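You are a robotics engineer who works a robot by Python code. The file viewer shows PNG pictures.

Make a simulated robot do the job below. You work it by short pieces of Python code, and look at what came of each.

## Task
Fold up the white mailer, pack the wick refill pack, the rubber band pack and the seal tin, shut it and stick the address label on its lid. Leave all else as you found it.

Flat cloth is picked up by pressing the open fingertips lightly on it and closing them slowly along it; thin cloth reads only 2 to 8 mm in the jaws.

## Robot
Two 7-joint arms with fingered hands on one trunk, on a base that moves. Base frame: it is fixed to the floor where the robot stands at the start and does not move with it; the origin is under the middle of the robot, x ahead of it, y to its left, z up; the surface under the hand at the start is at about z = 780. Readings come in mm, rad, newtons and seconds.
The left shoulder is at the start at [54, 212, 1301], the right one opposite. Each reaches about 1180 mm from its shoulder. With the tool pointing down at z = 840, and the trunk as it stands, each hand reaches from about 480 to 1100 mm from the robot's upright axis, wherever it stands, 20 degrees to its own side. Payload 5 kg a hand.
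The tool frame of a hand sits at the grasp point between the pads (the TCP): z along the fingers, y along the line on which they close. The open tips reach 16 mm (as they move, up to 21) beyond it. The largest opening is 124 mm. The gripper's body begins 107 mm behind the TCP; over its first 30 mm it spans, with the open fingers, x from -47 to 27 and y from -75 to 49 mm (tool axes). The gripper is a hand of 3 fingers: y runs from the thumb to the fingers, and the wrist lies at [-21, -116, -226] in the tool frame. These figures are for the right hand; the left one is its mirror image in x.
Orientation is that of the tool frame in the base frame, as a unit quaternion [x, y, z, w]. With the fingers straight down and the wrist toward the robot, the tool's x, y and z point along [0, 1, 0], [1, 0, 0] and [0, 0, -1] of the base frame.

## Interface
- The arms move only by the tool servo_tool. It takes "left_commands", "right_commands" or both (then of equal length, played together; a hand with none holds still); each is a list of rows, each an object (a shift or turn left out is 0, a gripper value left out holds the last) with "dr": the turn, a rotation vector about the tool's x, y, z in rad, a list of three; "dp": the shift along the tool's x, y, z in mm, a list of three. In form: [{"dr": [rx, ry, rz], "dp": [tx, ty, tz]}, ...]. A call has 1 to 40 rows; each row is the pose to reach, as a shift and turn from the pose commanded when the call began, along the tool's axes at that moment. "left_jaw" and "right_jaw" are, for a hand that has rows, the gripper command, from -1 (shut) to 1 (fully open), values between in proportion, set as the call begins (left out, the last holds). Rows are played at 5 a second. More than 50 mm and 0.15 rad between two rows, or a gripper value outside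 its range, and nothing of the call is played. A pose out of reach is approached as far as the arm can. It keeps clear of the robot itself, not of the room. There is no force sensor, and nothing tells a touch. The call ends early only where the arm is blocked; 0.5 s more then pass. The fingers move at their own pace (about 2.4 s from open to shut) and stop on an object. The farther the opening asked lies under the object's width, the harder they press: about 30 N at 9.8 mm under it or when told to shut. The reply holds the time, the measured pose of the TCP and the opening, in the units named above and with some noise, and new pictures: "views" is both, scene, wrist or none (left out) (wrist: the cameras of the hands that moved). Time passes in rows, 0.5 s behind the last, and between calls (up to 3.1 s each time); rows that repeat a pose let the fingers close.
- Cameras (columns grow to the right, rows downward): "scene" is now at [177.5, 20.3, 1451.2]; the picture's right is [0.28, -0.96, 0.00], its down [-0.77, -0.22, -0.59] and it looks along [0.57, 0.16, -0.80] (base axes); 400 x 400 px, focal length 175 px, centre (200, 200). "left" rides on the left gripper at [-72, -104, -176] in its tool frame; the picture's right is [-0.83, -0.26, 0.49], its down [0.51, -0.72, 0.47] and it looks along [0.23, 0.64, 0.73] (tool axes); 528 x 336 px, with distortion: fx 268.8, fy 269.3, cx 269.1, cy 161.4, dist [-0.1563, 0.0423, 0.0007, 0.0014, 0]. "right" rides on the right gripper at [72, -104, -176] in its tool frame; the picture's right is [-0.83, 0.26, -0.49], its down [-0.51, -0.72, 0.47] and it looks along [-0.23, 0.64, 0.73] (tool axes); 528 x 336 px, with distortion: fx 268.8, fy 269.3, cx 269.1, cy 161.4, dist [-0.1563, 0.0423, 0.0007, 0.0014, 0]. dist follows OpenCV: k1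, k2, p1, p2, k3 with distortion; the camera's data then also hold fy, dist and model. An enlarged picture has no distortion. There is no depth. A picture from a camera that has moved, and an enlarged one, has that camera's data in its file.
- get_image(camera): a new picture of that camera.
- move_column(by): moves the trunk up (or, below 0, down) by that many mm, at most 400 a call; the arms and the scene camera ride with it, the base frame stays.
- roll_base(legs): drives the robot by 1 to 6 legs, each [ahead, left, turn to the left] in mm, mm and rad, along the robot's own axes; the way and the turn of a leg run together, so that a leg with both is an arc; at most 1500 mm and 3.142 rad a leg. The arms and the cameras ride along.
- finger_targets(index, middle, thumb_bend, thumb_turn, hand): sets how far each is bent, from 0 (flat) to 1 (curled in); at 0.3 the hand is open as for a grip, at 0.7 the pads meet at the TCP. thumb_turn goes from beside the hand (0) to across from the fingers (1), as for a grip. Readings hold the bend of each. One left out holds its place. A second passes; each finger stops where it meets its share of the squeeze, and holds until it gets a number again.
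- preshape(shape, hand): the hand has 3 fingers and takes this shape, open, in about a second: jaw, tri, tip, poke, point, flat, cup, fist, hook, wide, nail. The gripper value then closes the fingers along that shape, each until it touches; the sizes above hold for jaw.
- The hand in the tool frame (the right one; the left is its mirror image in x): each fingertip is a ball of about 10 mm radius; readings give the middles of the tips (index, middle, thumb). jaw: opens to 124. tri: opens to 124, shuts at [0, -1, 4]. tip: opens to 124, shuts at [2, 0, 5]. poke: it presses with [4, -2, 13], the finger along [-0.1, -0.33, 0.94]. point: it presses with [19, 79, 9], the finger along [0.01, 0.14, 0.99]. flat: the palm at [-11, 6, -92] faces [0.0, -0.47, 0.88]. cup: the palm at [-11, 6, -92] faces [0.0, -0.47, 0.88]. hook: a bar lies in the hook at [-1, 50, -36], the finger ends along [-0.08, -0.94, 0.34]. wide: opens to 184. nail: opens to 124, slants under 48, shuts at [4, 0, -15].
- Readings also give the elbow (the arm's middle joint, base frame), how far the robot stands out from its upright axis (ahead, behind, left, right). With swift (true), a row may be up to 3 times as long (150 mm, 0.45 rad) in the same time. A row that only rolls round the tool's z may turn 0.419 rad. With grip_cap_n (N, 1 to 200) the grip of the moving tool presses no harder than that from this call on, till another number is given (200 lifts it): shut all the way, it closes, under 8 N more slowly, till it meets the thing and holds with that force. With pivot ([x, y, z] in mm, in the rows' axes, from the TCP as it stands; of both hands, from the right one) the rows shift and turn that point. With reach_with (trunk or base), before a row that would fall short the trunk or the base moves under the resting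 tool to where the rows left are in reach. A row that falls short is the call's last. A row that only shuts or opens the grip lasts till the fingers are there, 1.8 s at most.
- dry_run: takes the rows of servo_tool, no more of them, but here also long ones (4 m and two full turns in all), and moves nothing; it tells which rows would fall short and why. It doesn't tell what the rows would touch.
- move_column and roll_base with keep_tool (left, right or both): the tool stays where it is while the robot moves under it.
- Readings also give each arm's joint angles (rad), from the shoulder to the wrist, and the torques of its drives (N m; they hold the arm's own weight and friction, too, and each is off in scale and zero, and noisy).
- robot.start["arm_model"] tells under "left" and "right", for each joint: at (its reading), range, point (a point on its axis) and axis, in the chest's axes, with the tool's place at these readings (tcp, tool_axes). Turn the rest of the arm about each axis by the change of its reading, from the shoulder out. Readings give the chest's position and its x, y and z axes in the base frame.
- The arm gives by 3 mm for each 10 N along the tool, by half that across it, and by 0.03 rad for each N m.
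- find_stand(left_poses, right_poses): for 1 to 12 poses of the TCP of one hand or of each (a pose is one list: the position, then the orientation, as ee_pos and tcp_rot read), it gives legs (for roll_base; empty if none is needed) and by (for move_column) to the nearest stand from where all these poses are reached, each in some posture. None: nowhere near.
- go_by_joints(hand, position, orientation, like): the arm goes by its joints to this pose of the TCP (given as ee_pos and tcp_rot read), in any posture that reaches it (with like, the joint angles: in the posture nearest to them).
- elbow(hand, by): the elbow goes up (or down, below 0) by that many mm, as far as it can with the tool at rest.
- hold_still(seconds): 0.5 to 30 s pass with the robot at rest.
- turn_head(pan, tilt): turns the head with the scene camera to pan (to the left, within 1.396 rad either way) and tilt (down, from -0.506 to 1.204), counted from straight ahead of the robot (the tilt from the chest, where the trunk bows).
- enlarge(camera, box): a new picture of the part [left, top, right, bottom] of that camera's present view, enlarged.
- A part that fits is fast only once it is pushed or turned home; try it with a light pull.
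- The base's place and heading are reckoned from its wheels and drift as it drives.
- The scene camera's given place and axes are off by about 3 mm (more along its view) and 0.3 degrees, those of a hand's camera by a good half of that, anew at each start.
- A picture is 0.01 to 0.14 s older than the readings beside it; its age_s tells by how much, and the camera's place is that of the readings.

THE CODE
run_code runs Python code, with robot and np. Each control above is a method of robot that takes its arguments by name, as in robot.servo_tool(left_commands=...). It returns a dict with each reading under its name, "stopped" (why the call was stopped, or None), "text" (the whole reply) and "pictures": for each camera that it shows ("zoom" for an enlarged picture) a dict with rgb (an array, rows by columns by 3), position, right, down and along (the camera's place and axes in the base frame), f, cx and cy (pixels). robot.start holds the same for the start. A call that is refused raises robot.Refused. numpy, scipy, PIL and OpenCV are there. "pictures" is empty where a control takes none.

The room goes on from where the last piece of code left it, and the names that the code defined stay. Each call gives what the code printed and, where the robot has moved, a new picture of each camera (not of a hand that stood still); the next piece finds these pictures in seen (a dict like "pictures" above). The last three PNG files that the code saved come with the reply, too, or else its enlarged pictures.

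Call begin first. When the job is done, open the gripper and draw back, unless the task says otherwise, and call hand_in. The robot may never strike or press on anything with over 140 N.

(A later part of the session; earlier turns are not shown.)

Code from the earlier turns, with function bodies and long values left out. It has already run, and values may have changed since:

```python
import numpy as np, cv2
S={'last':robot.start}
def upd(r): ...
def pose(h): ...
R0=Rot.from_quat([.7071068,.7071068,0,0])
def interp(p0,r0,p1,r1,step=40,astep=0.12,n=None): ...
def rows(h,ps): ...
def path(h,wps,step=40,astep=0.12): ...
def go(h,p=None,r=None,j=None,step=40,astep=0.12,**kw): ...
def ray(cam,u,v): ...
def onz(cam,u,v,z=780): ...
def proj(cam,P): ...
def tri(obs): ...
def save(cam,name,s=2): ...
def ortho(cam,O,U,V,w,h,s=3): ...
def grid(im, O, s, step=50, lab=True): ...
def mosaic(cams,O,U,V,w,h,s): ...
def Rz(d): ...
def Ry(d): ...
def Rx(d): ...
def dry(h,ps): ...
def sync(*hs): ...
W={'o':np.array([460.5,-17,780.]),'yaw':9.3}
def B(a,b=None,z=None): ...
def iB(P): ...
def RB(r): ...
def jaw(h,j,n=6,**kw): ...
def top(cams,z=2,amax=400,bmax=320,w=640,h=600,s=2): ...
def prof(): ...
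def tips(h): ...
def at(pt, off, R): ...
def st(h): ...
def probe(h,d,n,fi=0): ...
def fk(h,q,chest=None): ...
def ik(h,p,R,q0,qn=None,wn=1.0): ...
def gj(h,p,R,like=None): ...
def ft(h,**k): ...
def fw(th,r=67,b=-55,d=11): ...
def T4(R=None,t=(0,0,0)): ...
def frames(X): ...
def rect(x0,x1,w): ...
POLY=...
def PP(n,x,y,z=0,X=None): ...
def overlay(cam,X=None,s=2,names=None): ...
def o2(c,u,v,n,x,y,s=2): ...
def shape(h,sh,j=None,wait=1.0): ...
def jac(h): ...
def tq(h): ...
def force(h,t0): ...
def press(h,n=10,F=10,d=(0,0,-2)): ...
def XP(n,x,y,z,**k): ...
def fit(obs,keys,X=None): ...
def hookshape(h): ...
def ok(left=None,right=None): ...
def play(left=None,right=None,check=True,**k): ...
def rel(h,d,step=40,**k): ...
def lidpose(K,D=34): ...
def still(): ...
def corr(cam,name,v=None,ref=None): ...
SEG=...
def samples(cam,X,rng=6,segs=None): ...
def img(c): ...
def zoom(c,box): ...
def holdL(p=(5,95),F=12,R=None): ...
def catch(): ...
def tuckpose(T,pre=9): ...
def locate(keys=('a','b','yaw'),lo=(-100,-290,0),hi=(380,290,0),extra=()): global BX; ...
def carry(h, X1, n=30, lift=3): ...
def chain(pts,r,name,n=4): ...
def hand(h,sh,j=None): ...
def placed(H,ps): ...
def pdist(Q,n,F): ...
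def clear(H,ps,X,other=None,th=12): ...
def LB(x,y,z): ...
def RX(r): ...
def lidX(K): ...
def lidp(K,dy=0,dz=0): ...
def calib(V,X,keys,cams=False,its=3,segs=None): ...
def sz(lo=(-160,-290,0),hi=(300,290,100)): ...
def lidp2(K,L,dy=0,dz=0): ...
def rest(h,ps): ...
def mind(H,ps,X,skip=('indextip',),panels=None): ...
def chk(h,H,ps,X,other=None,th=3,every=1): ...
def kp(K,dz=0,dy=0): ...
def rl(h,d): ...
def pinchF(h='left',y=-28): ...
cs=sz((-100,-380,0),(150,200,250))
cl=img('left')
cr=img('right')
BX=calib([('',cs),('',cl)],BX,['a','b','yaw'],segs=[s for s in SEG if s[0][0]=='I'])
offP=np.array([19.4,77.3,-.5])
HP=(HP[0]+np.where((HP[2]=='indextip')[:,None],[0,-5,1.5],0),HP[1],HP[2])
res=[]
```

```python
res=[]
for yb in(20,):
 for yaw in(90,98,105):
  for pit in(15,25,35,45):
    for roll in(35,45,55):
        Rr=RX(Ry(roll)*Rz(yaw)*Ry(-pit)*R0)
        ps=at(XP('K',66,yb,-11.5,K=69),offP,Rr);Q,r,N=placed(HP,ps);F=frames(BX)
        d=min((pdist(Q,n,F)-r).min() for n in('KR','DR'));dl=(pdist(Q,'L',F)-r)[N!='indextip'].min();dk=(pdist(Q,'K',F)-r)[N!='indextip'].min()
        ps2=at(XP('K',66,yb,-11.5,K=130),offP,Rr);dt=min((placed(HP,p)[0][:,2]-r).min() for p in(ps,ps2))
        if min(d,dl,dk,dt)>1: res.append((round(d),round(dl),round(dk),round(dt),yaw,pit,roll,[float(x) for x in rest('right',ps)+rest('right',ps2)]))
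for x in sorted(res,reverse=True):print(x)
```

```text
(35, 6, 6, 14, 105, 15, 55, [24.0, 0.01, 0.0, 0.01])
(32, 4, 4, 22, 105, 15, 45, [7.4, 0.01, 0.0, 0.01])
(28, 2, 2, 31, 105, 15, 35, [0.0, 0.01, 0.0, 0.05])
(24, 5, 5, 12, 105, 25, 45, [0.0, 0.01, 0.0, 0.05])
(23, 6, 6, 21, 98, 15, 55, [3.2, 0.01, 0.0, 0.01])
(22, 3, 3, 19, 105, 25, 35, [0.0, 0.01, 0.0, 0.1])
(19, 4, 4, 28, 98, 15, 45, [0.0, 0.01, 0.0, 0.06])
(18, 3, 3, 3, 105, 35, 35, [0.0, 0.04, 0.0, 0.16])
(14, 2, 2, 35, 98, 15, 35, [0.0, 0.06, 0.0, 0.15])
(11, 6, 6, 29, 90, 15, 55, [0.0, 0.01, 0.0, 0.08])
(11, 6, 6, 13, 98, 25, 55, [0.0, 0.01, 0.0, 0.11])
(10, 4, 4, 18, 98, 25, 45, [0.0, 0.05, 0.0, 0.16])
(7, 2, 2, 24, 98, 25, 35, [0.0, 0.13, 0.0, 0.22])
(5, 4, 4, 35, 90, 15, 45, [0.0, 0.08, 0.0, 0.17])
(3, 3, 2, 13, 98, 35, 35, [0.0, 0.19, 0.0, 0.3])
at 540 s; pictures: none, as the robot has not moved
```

```python
jaw('left',.6,6)
h2=at(LB(0,222,19),[0,0,4],RX(Rx(-3)*R0))
play(left=path('left',[(h2[0]+[0,0,120],h2[1]),h2+(25,)]));rel('left',[0,0,-8],quiet=True);press('left',8,20)
shape('right','point');print(offP)
RK=RX(Ry(38)*Rz(99)*Ry(-20)*R0)
def kp(K,dz=0,dy=0): return at(XP('K',64,20+dy,-11.5+dz,K=K),offP,RK)
ps=path('right',[kp(69,-50,-300),kp(69,-30,-100),kp(69,-12,0)+(20,)])
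chk('right',HP,ps,BX,th=14)
print(ok(right=ps),ok(right=ps+[kp(K) for K in range(69,135,8)]))
```

```text
left at [444.   97.2 802.1] err [ 0.3 -0.2 -0.9] rot err 0.004 w 98.2 t 546.9
cmd [  4.4 117.1  13. ] err [1.1 0.1 5.4] tipz [15.5 14.9 13.8] F [ 2.1 -1.9 -4.6]
cmd [  4.4 117.1  11. ] err [ 1.4 -0.1  7.8] tipz [16.3 14.3 13.9] F [ 2.4 -1.4 -6.9]
cmd [  4.4 117.1   9. ] err [0.7 0.5 9.4] tipz [15.8 14.6 13.5] F [  2.3  -2.8 -11.4]
cmd [  4.4 117.1   7. ] err [ 0.6  0.4 11.3] tipz [15.7 14.5 13.4] F [  3.5  -3.2 -14.9]
cmd [  4.4 117.1   5. ] err [ 0.7  0.2 13.4] tipz [15.2 13.6 12.4] F [  0.3  -2.7 -18.8]
cmd [  4.4 117.1   3. ] err [ 2.9  0.2 14.5] tipz [13.1 14.7 13.4] F [  0.2  -3.5 -20.5]
right point [0.28, 1.0, 1.0, 0.87] [[19.7, 77.9, -0.8], [-13.4, -9.3, -69.9], [23.2, 36.1, -32.1]]
[19.4 77.3 -0.5]
right 12 middle/table:12 middletip/table:13
right 13 middle/table:13
right 20 indextip/K:11
right hand would fall short: row 7, 8, 9, 10, 11, 12, 13, 14, 15, 16, 17 (row 7: joint 6 at its end (1 is at the shoulder); short by 16.0 mm and 0.087 rad; another posture of the arm reaches the last pose; with reach_with the robot looks for a place from which the rows are in reach)
right fingertips at the last pose, as now bent (base frame): [[594.0, -83.0, 831.0], [668.0, -171.0, 828.0], [615.0, -130.0, 842.0]]
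right hand would fall short: row 7, 8, 9, 10, 11, 12, 13, 14, 15, 16, 17 (row 7: joint 6 at its end (1 is at the shoulder); short by 16.0 mm and 0.087 rad; another posture of the arm reaches the last pose; with reach_with the robot looks for a place from which the rows are in reach)
right fingertips at the last pose, as now bent (base frame): [[515.0, -95.0, 835.0], [589.0, -183.0, 832.0], [536.0, -142.0, 846.0]]
False False
at 554 s; pictures: scene, right, left
```

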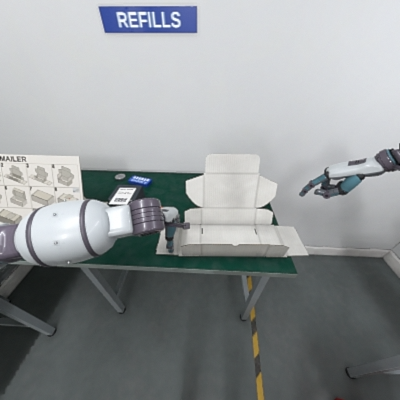

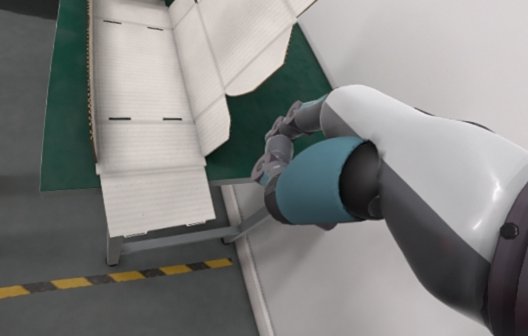

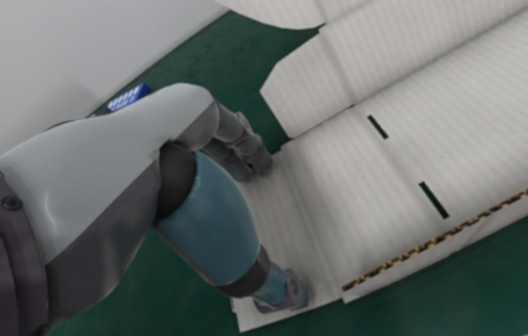

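```python
def RKf(yaw,roll=38,pit=20): return RX(Ry(roll)*Rz(yaw)*Ry(-pit)*R0)
def kp(K,dz=0,dy=0,R=None,dx=0): return at(XP('K',64+dx,20+dy,-11.5+dz,K=K),offP,R or RK)
for yaw,roll in((97,36),(95,34),(93,32)):
    RK=RKf(yaw,roll)
    ps=path('right',[kp(69,-65,-290,RKf(70,25),30),kp(69,-55,-90,RKf(yaw-12,roll-4),25),kp(69,-10,0)+(20,)])
    print(yaw,roll);chk('right',HP,ps,BX,th=10)
    if ok(right=ps+[kp(K) for K in range(69,135,8)]):break
```

```text
97 36
right 16 indextip/K:9
at 554 s; pictures: scene
```

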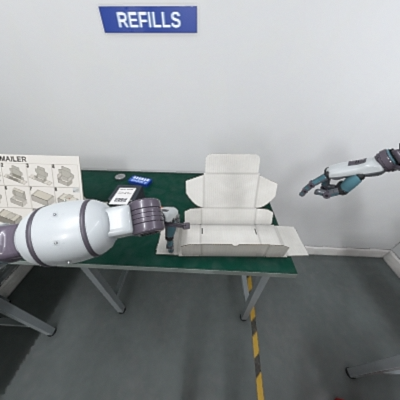

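```python
def forearm(h,X):
    _,_,pts=fk(h,S['last'][h+'_joint angles']);e,w=iB(pts[3]),iB(pts[5]);Q=np.array([e+(w-e)*k for k in np.linspace(0,1,12)]);r=np.interp(np.linspace(0,1,12),[0,.3,.65,.8,1],[65,70,65,40,40]);F=frames(X)
    d={n:(pdist(Q,n,F)-r).min() for n in POLY};n=min(d,key=d.get);return n,round(d[n])
play(right=ps);print(forearm('right',BX),forearm('right',{**BX,'K':100}),forearm('right',{**BX,'K':130}))
a=img('right')
play(right=path('right',[kp(69)],6)+[kp(K) for K in np.arange(72,127,3)]);st('right')
cl=img('left');save(overlay(cl,{**BX,'K':124}),'a.png',1);cs=sz((-100,-380,0),(150,200,250));save(overlay(cs,{**BX,'K':124}),'b.png',1);save(overlay(a),'c.png',1)
```

```text
right at [ 609.3 -151.2  794.5] err [ 1.   1.  -0.3] rot err 0.004 w 0.2 t 558.4
('DR', -2) ('DR', -4) ('DR', 9)
right at [ 540.3 -162.9  801.3] err [2.5 0.2 0. ] rot err 0.009 w 0.2 t 563.0
right bend [0.28, 1.0, 1.0, 0.87] tips(tool) [[18.7, 78.9, 0.1], [-13.4, -9.3, -69.9], [23.2, 36.1, -32.1]] 
  tips(work) [[52.2, -84.0, 59.4], [107.8, -187.1, 61.8], [62.0, -135.6, 70.9]] q [1.333, 0.475, -0.536, 1.087, 1.894, -1.836, -0.887]
at 563 s; pictures: scene, right, a.png, b.png, c.png
```

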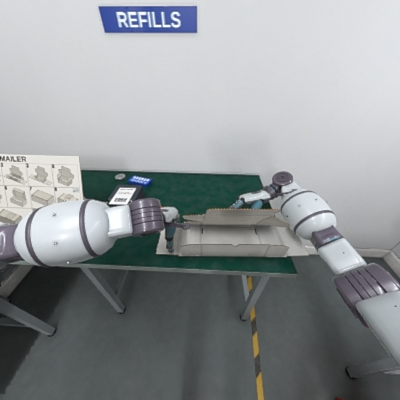

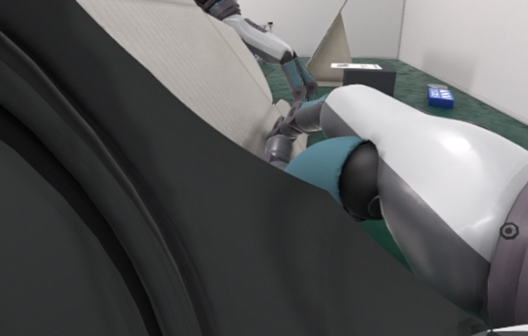

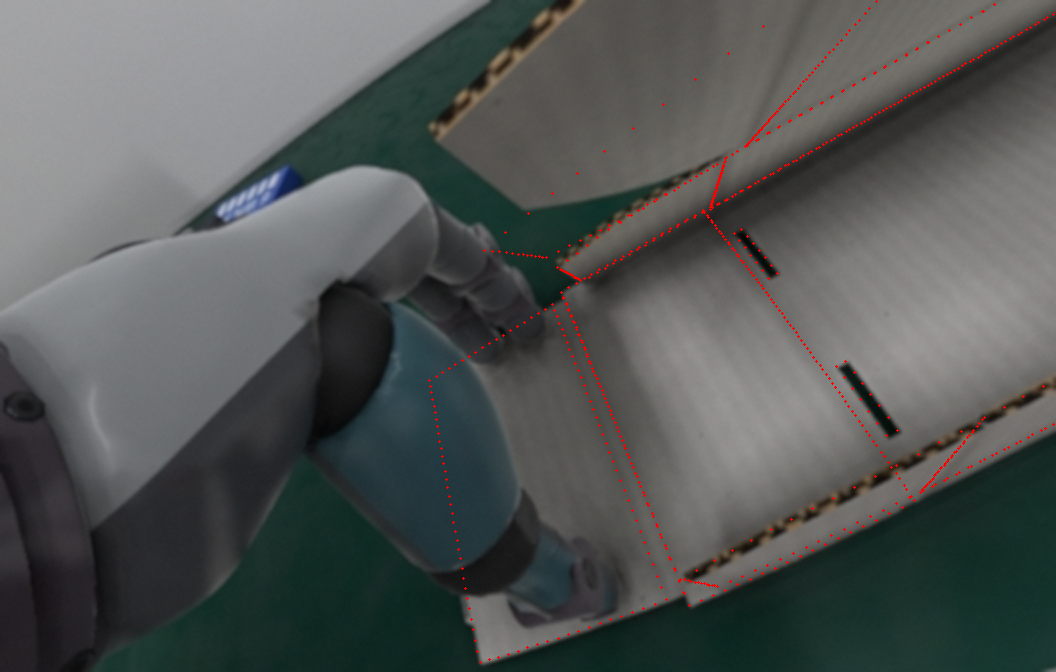

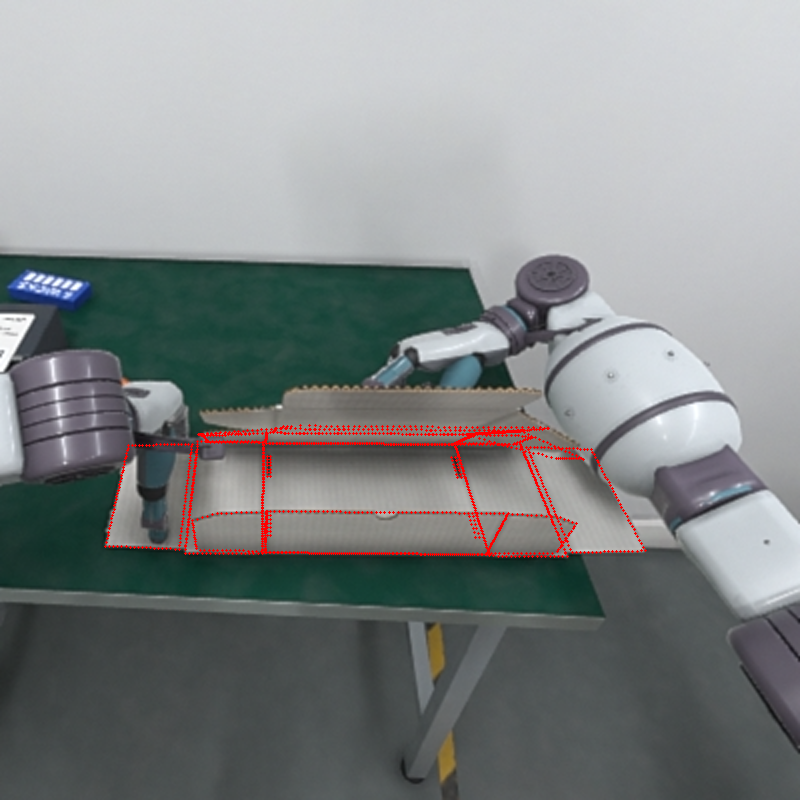

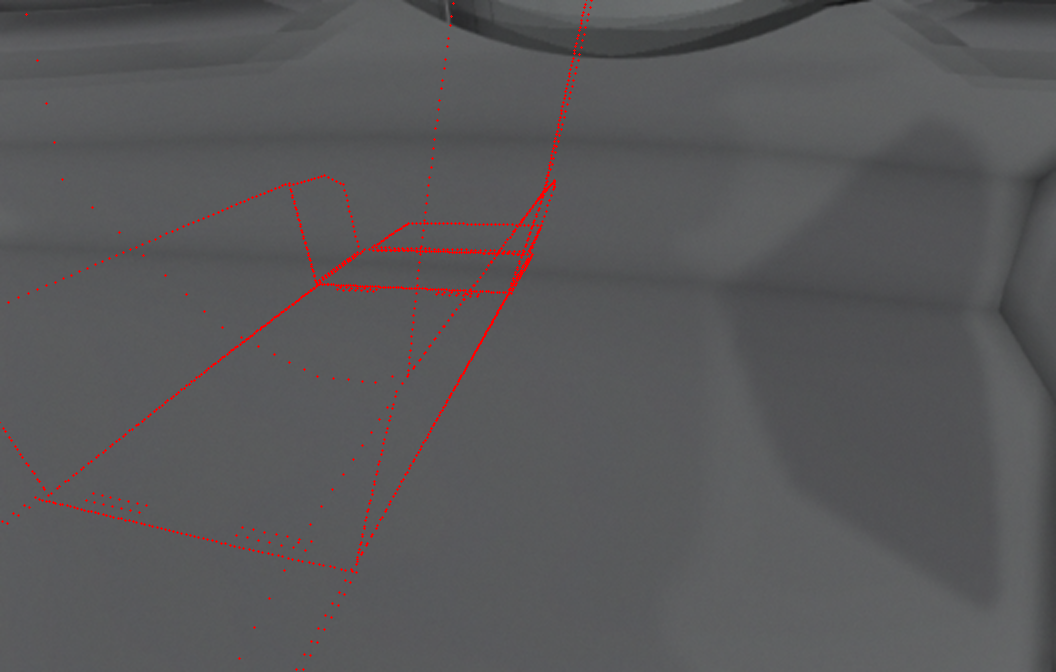

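```python
play(right=[kp(K) for K in (129,131,133)])
cl=img('left');save(overlay(cl,{**BX,'K':128,'L':3}),'a.png',1)
play(right=[kp(K) for K in np.arange(129,77,-4)]);print(forearm('right',{**BX,'K':87}))
play(right=path('right',[kp(75,-55,-90,RKf(85,32),25),kp(75,-65,-290,RKf(70,25),30)]))
play(right=path('right',[(B(40,-450,170),RB(Rz(60)*R0))]));still()
cr=img('right');cs=sz((-100,-380,0),(150,200,250));save(overlay(cr,{**BX,'K':87}),'b.png',1);save(overlay(cs,{**BX,'K':87}),'c.png',1)
```

```text
right at [ 533.2 -164.3  796.2] err [ 2.3 -0.1 -1.2] rot err 0.009 w 119.1 t 564.0
right at [ 588.3 -154.6  804. ] err [ 1.4  0.9 -0.1] rot err 0.003 w 119.1 t 567.0
('DR', 7)
right at [ 685.3 -437.   829. ] err [ 1.2  2.1 -1.4] rot err 0.006 w 0.1 t 569.3
right at [ 570.8 -457.5  949.6] err [ 0.3 -1.  -0.4] rot err 0.004 w 119.3 t 571.7
at 572 s; pictures: scene, right, a.png, b.png, c.png
```

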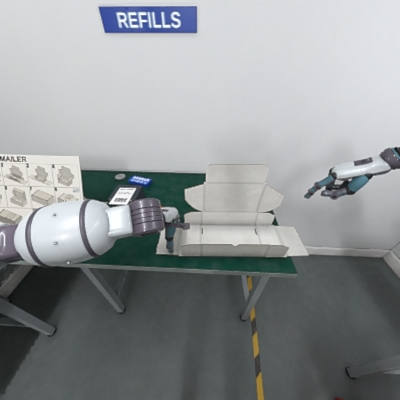

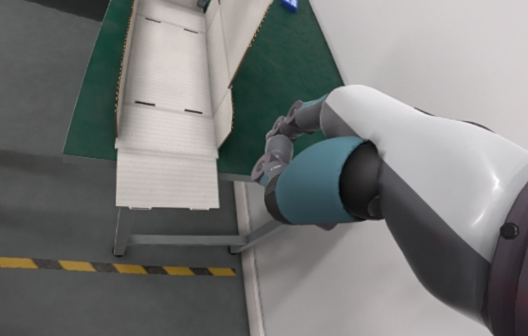

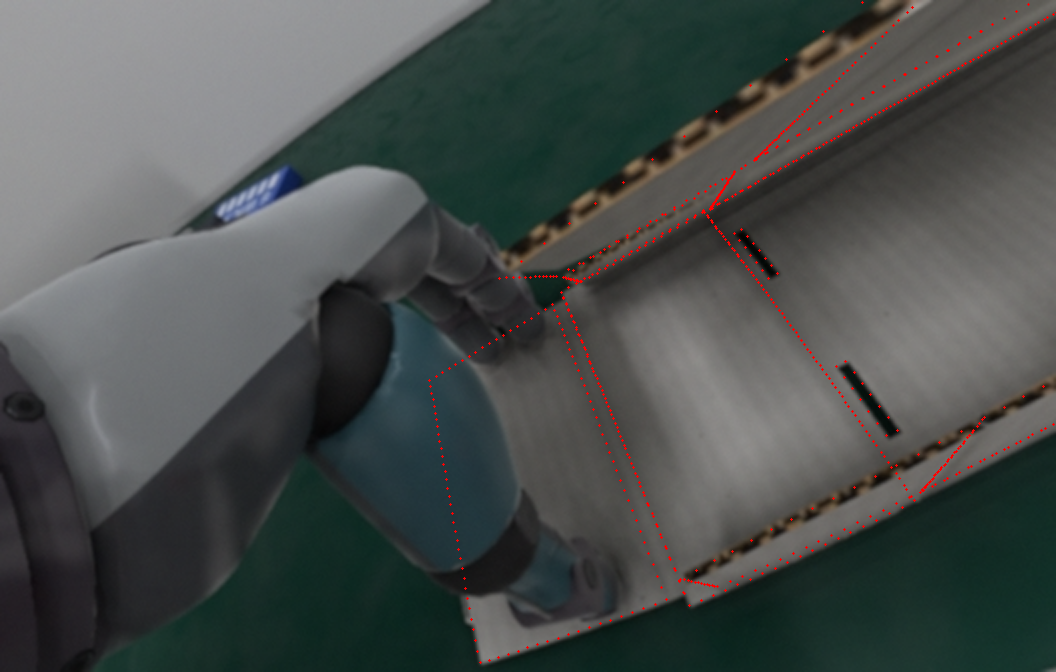

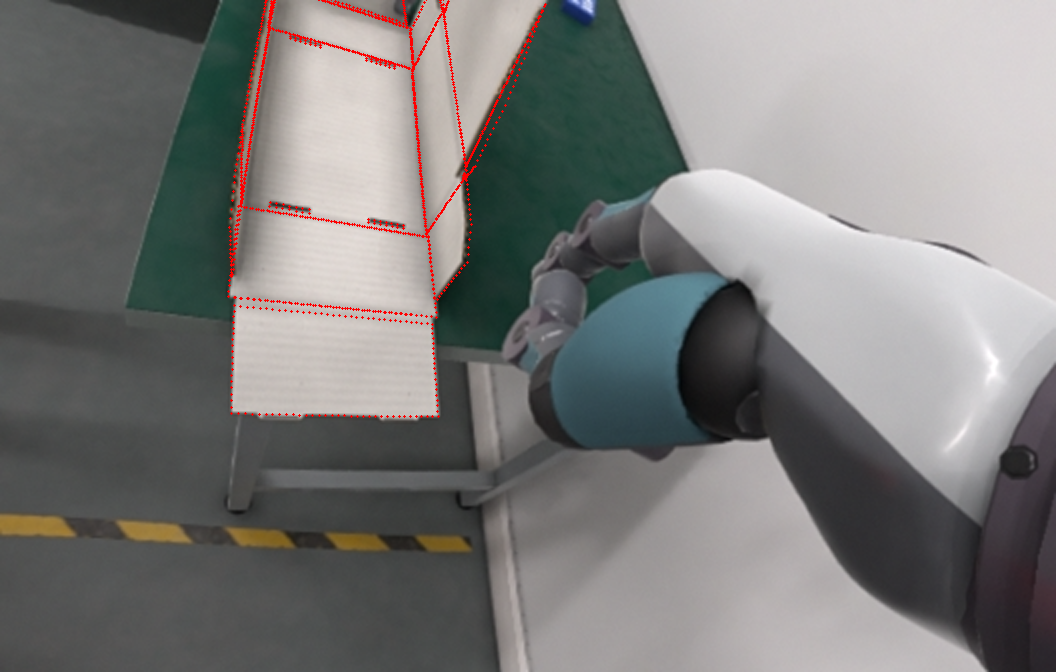

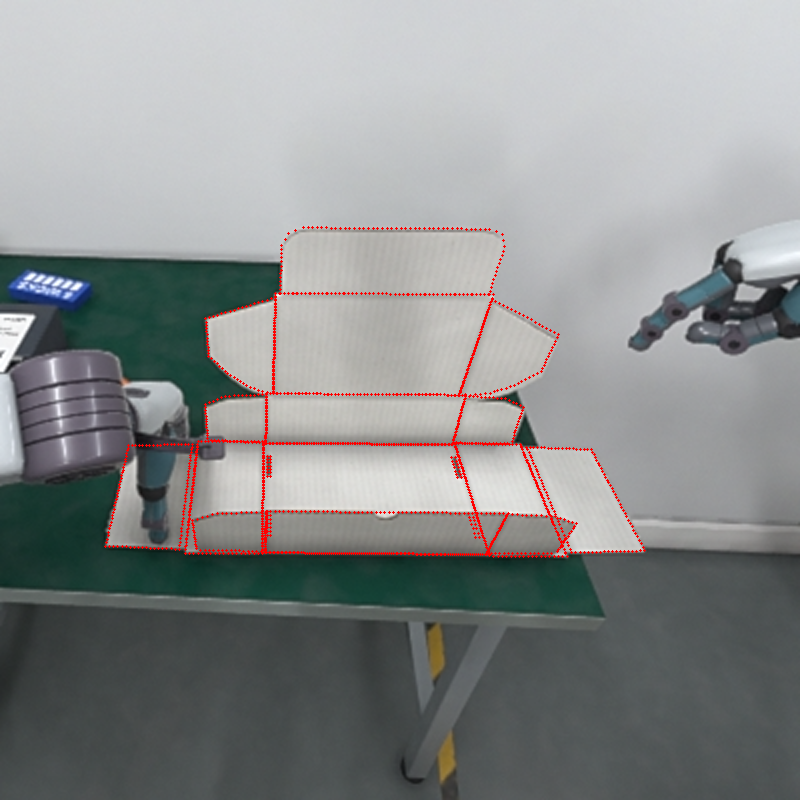

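```python
BX.update(K=88.5,L=7,DR=23,F=86)
def earp(n,E,R,dz=0,off=None,r=57,zh=34):
    sg={'FR':-1,'KR':1,'FL':1,'KL':-1}[n]
    return at(XP(n,r,sg*zh,-11.5+dz,**{n:E}),offP if off is None else off,R)
for pit in(10,20,30):
  for n,yaw in(('FR',80),('KR',92)):
    R_=RX(Rz(yaw)*Ry(-pit)*R0);print(pit,n)
    for E in(0,30,60,90,128): print('  ',E,clear(HP,earp(n,E,R_),{**BX,n:E,'FR':E if n=='FR' else 86},th=10),[float(x) for x in rest('right',earp(n,E,R_))])
```

```text
10 FR
   0 index/FR:-3 indextip/FR:0 [0.0, 0.64]
   30 index/FR:-2 indextip/FR:-1 [0.0, 0.71]
   60 index/FR:-2 indextip/FR:-1 [0.0, 0.7]
   90 indextip/FR:-2 index/FR:-1 [0.0, 0.7]
   128 indextip/FR:-2 index/FR:0 [0.0, 0.69]
10 KR
   0 index/KR:-1 indextip/KR:-1 [0.0, 0.37]
   30 index/KR:-1 indextip/KR:-1 [0.0, 0.4]
   60 indextip/KR:-2 index/KR:-1 [0.0, 0.44]
   90 indextip/KR:-2 index/KR:-1 middle/DR:-1 palm/DR:3 index/DR:8 [0.0, 0.47]
   128 middle/DR:-12 palm/DR:-12 index/KR:-1 indextip/KR:-1 middle/KR:5 middle/K:7 index/DR:10 [0.0, 0.5]
20 FR
   0 index/FR:-3 indextip/FR:0 [0.0, 0.67]
   30 index/FR:-1 indextip/FR:-1 [0.0, 0.68]
   60 indextip/FR:-1 index/FR:0 [0.0, 0.69]
   90 indextip/FR:-2 index/FR:1 [0.0, 0.71]
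   128 indextip/FR:-1 index/FR:1 [0.0, 0.75]
20 KR
   0 index/KR:-1 indextip/KR:-1 [0.0, 0.34]
   30 indextip/KR:-1 index/KR:0 [0.0, 0.38]
   60 indextip/KR:-2 index/KR:1 [0.0, 0.42]
   90 indextip/KR:-2 index/KR:1 [0.0, 0.47]
   128 middle/DR:-11 palm/DR:-7 indextip/KR:-1 index/KR:0 index/DR:5 middle/KR:8 middle/K:9 [0.0, 0.5]
30 FR
   0 index/FR:-2 indextip/FR:0 [0.0, 0.6]
   30 indextip/FR:-1 index/FR:1 [0.0, 0.62]
   60 indextip/FR:-1 index/FR:2 [0.0, 0.64]
   90 indextip/FR:-2 index/FR:3 [0.0, 0.68]
   128 indextip/FR:-1 index/FR:2 [0.0, 0.74]
30 KR
   0 index/KR:-1 indextip/KR:-1 [0.0, 0.3]
   30 indextip/KR:-1 index/KR:1 [0.0, 0.33]
   60 indextip/KR:-2 index/KR:3 [0.0, 0.38]
   90 indextip/KR:-1 index/KR:3 [0.0, 0.43]
   128 indextip/KR:-1 index/KR:2 middle/DR:3 palm/DR:9 [0.0, 0.48]
at 572 s; pictures: none, as the robot has not moved
```

```python
def Rear(n,E):
    y={'FR':np.interp(E,[0,90],[72,85]),'KR':np.interp(E,[0,30,110],[94,92,62])}[n[0]+'R']
    return RX(Rz(y if n[1]=='R' else -y)*Ry(-25)*R0)
def ep(n,E,dz=0,**k): return earp(n,E,Rear(n,E),dz,off=offP*([1,1,1] if n[1]=='R' else [-1,1,1]),**k)
p0=ep('FR',0,-20)
ps=path('right',[(p0[0]+Rz(W['yaw']).apply([0,-90,90]),p0[1]),p0+(25,)]);chk('right',HP,ps,BX,th=8)
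play(right=ps)
play(right=path('right',[ep('FR',0)],7)+[ep('FR',E) for E in np.arange(5,121,5)]);st('right')
c1=img('right')
play(right=[ep('FR',E) for E in np.arange(114,59,-6)]);still()
c2=img('right');cs=sz((-100,-330,0),(100,-130,100))
save(overlay(c1,{**BX,'FR':120}),'a.png',1);save(overlay(c2,{**BX,'FR':84}),'b.png',1);save(overlay(cs,{**BX,'FR':84}),'c.png',1)
```

```text
right at [ 406.  -377.8  779. ] err [ 1.4  0.6 -0.6] rot err 0.003 w 119.3 t 575.3
right at [ 496.2 -286.1  784.2] err [ 1.7  0.7 -1.4] rot err 0.005 w 0.0 t 581.2
right bend [0.28, 1.0, 1.0, 0.87] tips(tool) [[17.2, 78.1, 0.6], [-13.4, -9.3, -69.9], [23.2, 36.1, -32.1]] 
  tips(work) [[-16.1, -197.5, 36.7], [3.6, -309.0, 63.6], [-27.2, -248.5, 48.5]] q [0.899, 0.883, -0.325, 1.649, 1.955, -1.323, -1.269]
right at [ 488.9 -347.8  783.9] err [ 2.3 -1.3 -0.9] rot err 0.002 w 0.0 t 583.8
at 584 s; pictures: scene, right, a.png, b.png, c.png
```

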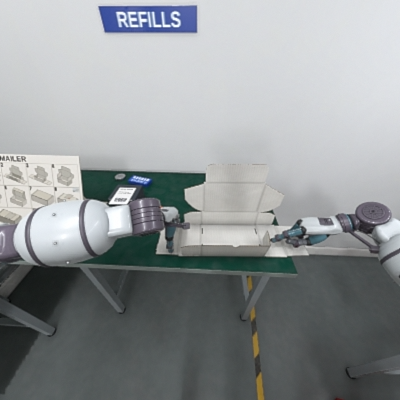

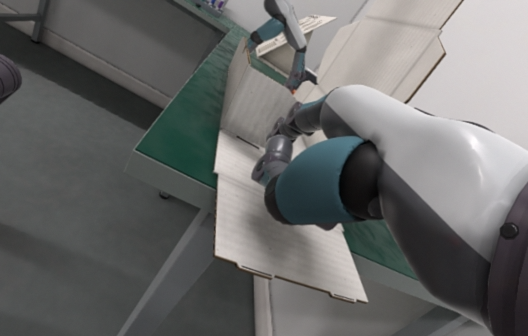

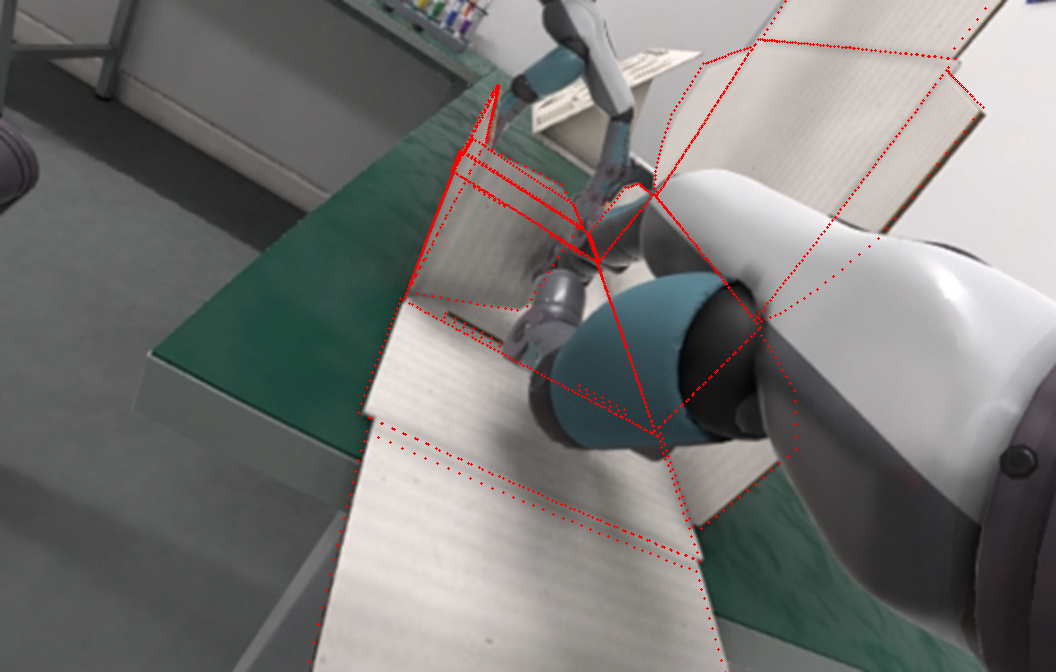

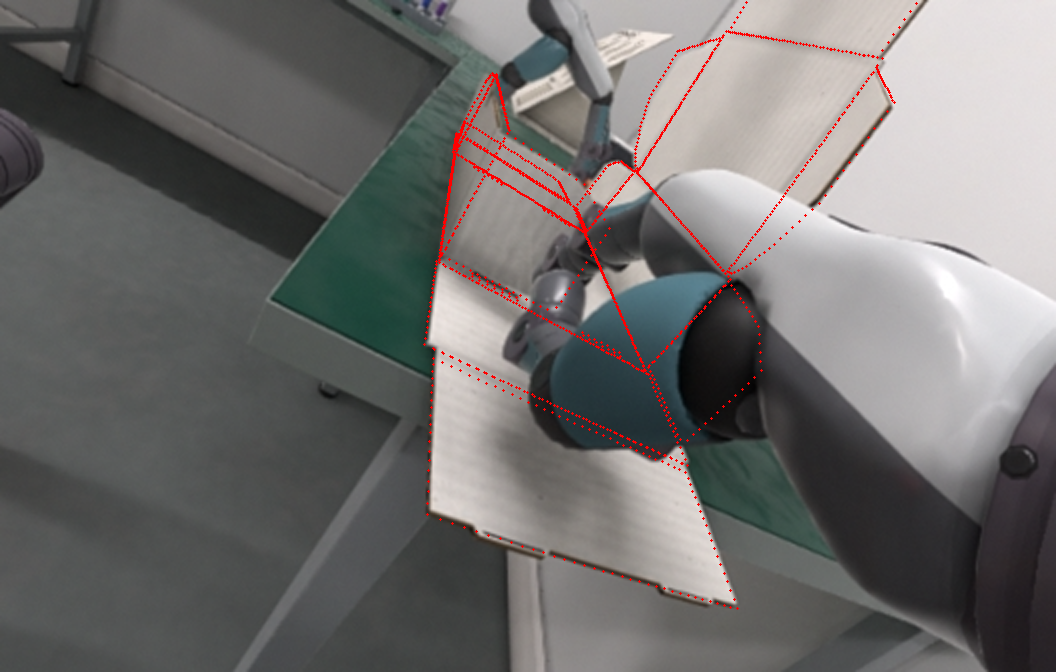

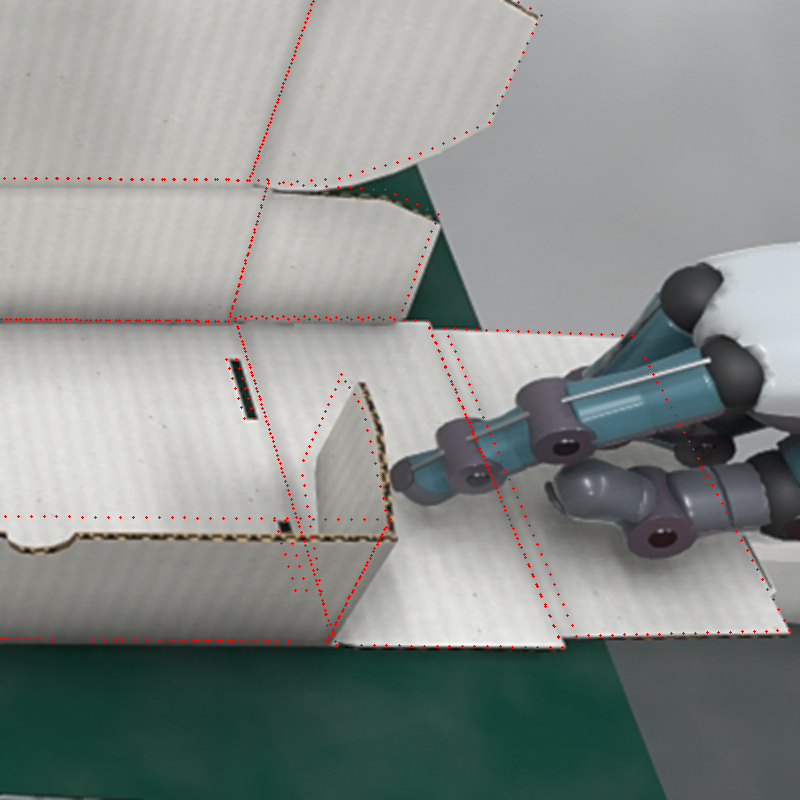

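```python
cl=img('left')
X=fit([o2(cs,235,360,'base',54,-109),o2(cs,252,417,'base',24,-109),o2(cs,565,648,'SR',79,-76),o2(cs,789,632,'IR',76,-68.5),o2(cs,396,540,'F',78.5,112.5),o2(cs,361,383,'FR',70,-61),o2(cs,441,223,'KR',70,61),o2(cs,77,537,'F',78.5,10.5),o2(cs,538,18,'DR',69,115),o2(cs,273,190,'K',78.5,-112.5),o2(c2,429,511,'IR',76,-68.5),o2(c2,736,605,'IR',76,68.5)],['a','b','yaw','F','FR','K','DR'],{**BX,'FR':80})
save(overlay(cl,X),'a.png',1)
```

```text
{'a': 0.6, 'b': -105.0, 'yaw': -0.2, 'F': 81.7, 'FR': 80.7, 'K': 89.7, 'DR': 19.6} res [-2.   0.7 -1.5  1.7 -0.4  0.7  0.7 -0.3  0.4 -0.3  0.2 -1.1 -1.4 -2.2 -1.2  0.5  3.8  0.1 -2.  -2.4 -1.9  1.6 -0.1  1. ]
at 584 s; pictures: a.png
```

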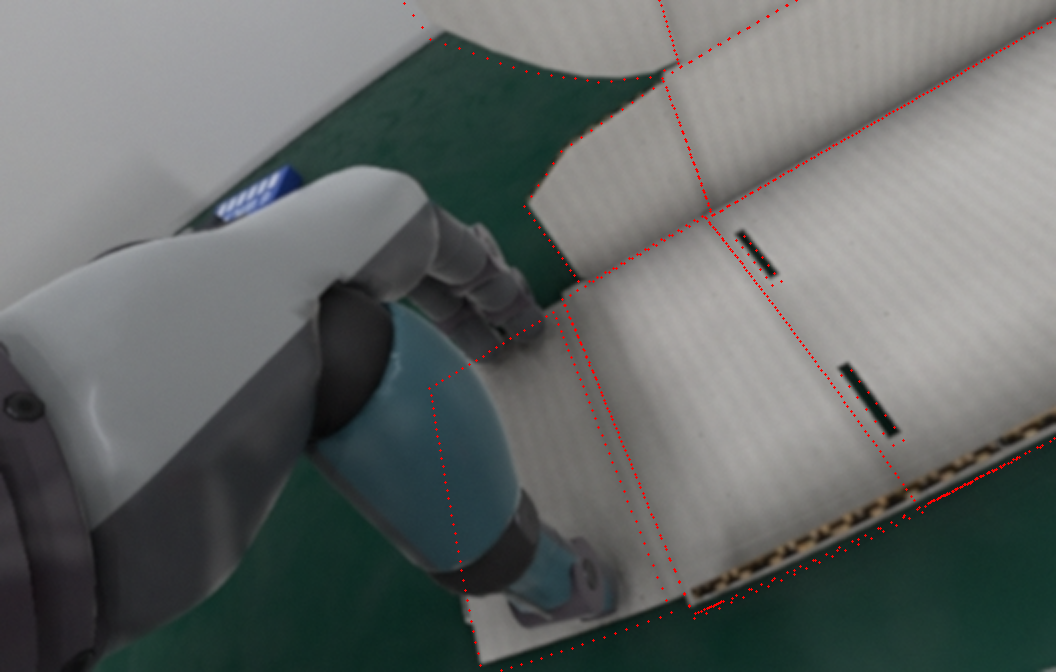

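```python
BX.update(a=1.5,b=-105,yaw=-.3,F=84,K=89,DR=21,FR=81)
play(right=[ep('FR',E) for E in np.arange(65,126,5)]+[ep('FR',127)])
play(right=[ep('FR',E) for E in np.arange(120,9,-7)])
BX['FR']=86
Rf=RX(Rz(60)*Ry(-25)*R0)
def fp(F,dz=0,y=70): return at(XP('F',62,y,-11.5+dz,F=F),offP,Rf)
ps=path('right',[ep('FR',0,-25),fp(82,-25),fp(82)+(8,),fp(94)+(5,)]);chk('right',HP,ps[:-3],BX,th=4)
play(right=ps);c0=img('left')
play(right=path('right',[fp(80)+(5,),fp(80,-30)]));still()
cs=sz((-100,-330,0),(100,-130,100));cl=img('left')
save(overlay(c0,{**BX,'F':92}),'a.png',1);save(overlay(cl,{**BX,'F':86}),'b.png',1);save(overlay(cs,{**BX,'F':86}),'c.png',1)
```

```text
right at [ 489.3 -281.   786.8] err [ 0.3 -0.1 -0.4] rot err 0.007 w 0.0 t 587.5
right at [ 442.5 -373.1  781.5] err [ 1.7  0.9 -0.6] rot err 0.006 w 118.8 t 591.2
right 7 middle/F:2 middle/FR:2
right 8 middle/F:-2 middle/FR:-2 index/F:1 indextip/F:2
right at [ 400.8 -276.3  810.7] err [0.7 0.  0.2] rot err 0.007 w 0.1 t 594.1
right at [ 357.6 -282.2  801.7] err [ 1.4  1.1 -0. ] rot err 0.007 w 0.1 t 595.7
at 596 s; pictures: scene, right, a.png, b.png, c.png
```

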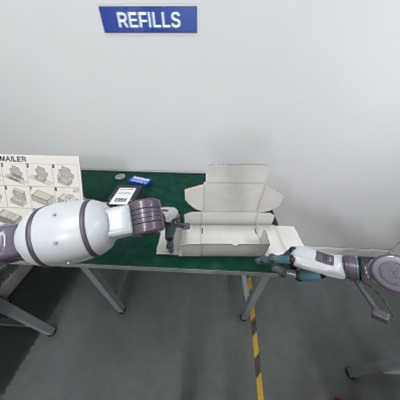

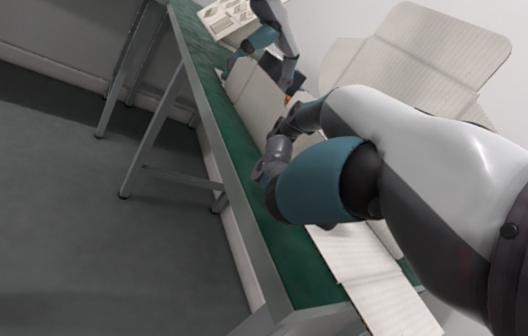

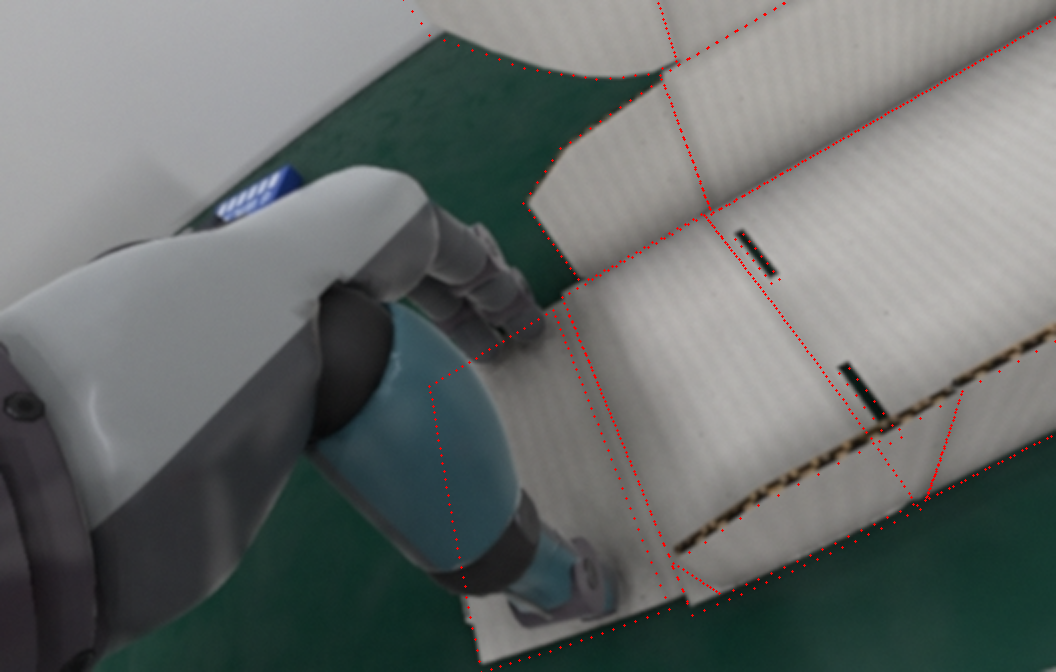

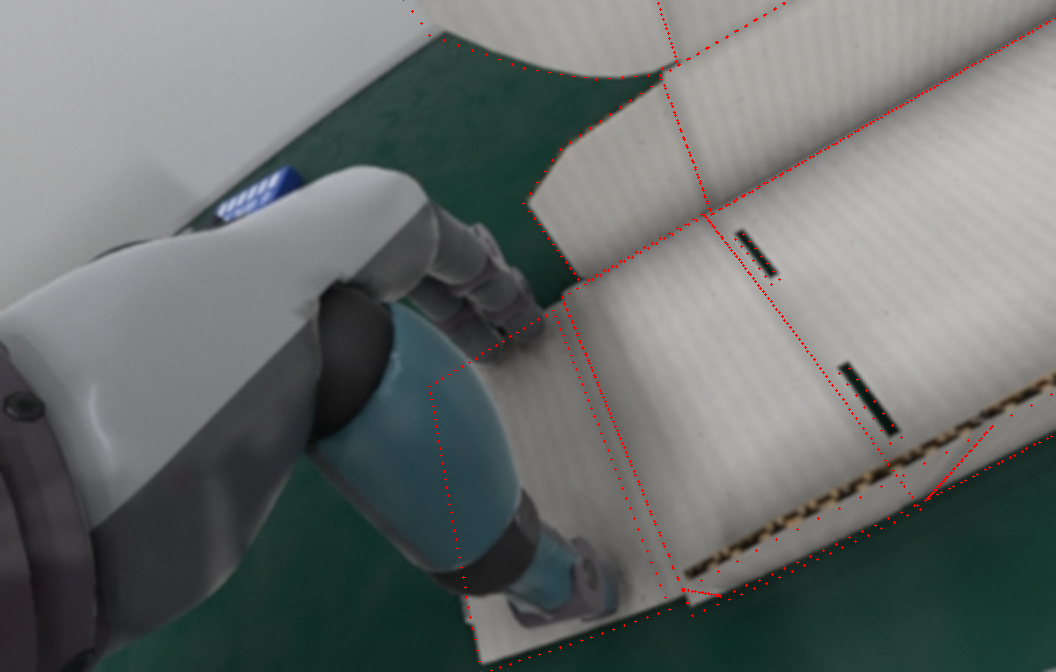

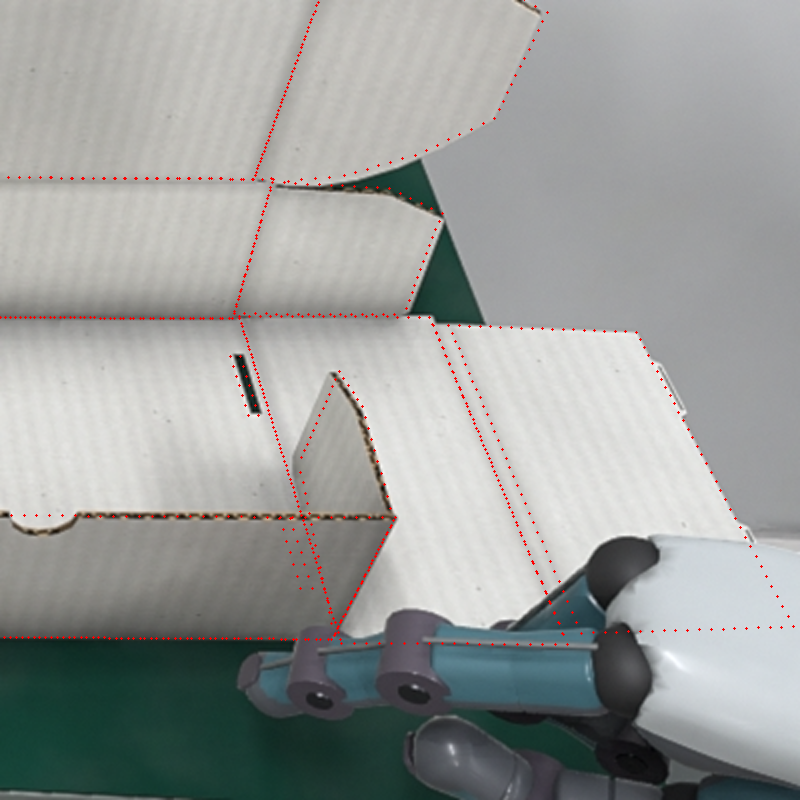

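```python
BX.update(F=86,FR=88)
p0=ep('KR',0,-18)
ps=path('right',[rl('right',[-10,-140,30]),(p0[0]+Rz(W['yaw']).apply([0,-70,10]),p0[1]),p0+(20,)]);chk('right',HP,ps,BX,th=6)
Es=np.r_[np.arange(5,121,5),124]
ps2=[ep('KR',E) for E in Es];chk('right',HP,ps2,lambda i:{**BX,'KR':Es[i]},th=5,every=4)
print(ok(right=ps+ps2))
```

```text
right 0 index/KR:-1 indextip/KR:-1
right 4 indextip/KR:-1 index/KR:0
right 8 indextip/KR:-1 index/KR:1
right 12 indextip/KR:-2 index/KR:2
right 16 indextip/KR:-2 index/KR:2
right 20 indextip/KR:-2 index/KR:2
right 24 indextip/KR:-1 index/KR:2 thumbtip/FR:4
True
at 596 s; pictures: scene
```

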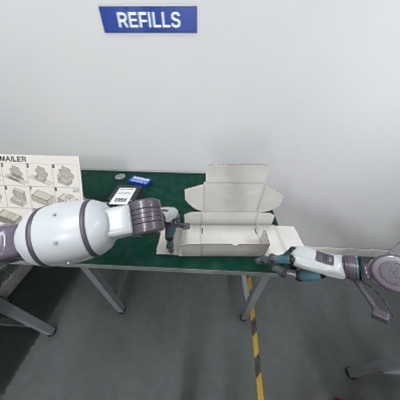

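```python
play(right=ps);print(forearm('right',BX))
play(right=path('right',[ep('KR',0)],6)+ps2)
play(right=[ep('KR',E) for E in np.arange(118,57,-6)])
play(right=path('right',[rl('right',[0,-90,30]),(B(20,-450,150),RB(Rz(65)*R0))]));still()
BX['KR']=87
cs=sz((-100,-330,0),(100,-130,100));cr=img('right')
save(overlay(cs),'a.png',1);save(overlay(cr),'b.png',1)
```

```text
right at [ 641.1 -336.   781.9] err [-0.1  1.   0.5] rot err 0.002 w 0.1 t 600.2
('IR', 142)
right at [ 509.  -281.3  783. ] err [ 1.4 -1.   0.2] rot err 0.007 w 0.1 t 606.2
right at [ 553.1 -337.1  782.4] err [ 0.1  0.3 -0.2] rot err 0.006 w 118.7 t 609.1
right at [ 551.8 -459.3  928. ] err [ 1.1  0.4 -2. ] rot err 0.007 w 118.7 t 611.7
at 612 s; pictures: scene, right, a.png, b.png
```

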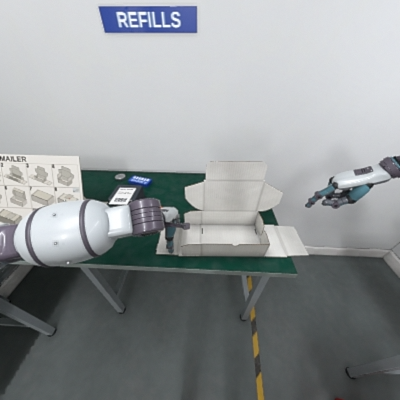

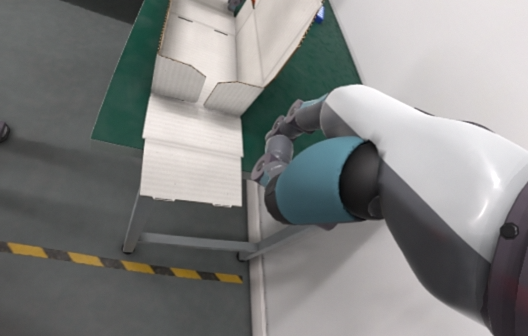

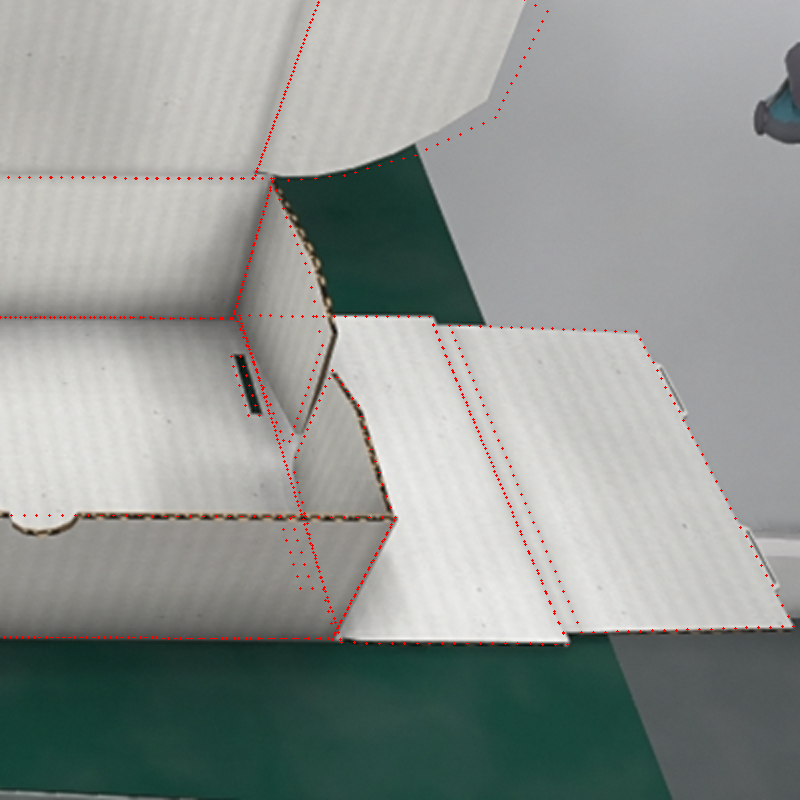

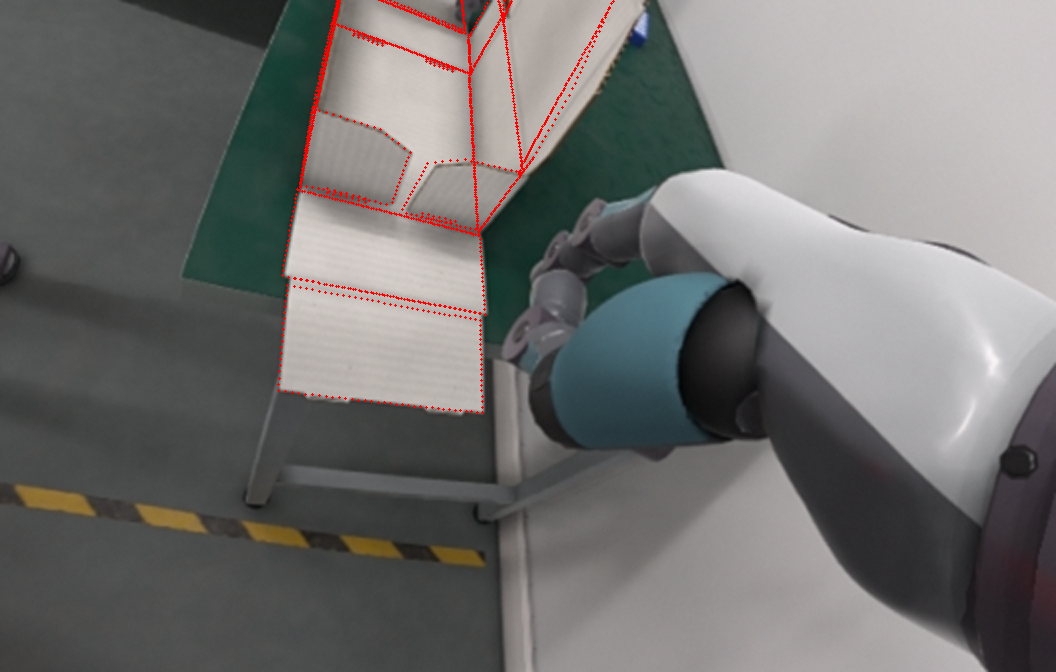

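```python
BX.update(KR=82.5,K=87,L=5.5,DR=18,DL=2)
rel('left',[0,0,140],step=30);jaw('left',-.2,6)
pinchF()
carry('left',dict(a=-6,b=-108,yaw=24),24)
jaw('left',-.3,6);rel('left',[0,0,90]);play(left=path('left',[(B(-100,230,200),RB(Rz(-30)*R0))]));still()
cs=sz((-200,-380,0),(200,200,250));cl=img('left');cr=img('right')
save(overlay(cs),'a.png',1);save(overlay(cl),'b.png',1)
```

```text
left at [444.1  98.3 921.2] err [ 0.4  0.9 -1.8] rot err 0.004 w 98.3 t 613.8
left at [ 394.9 -106.9  834.1] err [-0.1 -0.  -1.8] rot err 0.001 w 49.3 t 619.0
[[-8.7, 5.4, 4.3], [15.8, 6.4, 5.5], [-0.9, -11.4, 3.7]]
left at [ 391.  -145.3  835.3] err [ 2.   0.7 -0.6] rot err 0.002 w 0.1 t 627.8
left at [ 388.8 -144.5  926.2] err [-0.2  1.5  0.3] rot err 0.002 w 43.7 t 631.7
left at [322.4 191.9 980.5] err [-0.  -0.   0.5] rot err 0.006 w 43.7 t 634.1
at 635 s; pictures: scene, left, a.png, b.png
```

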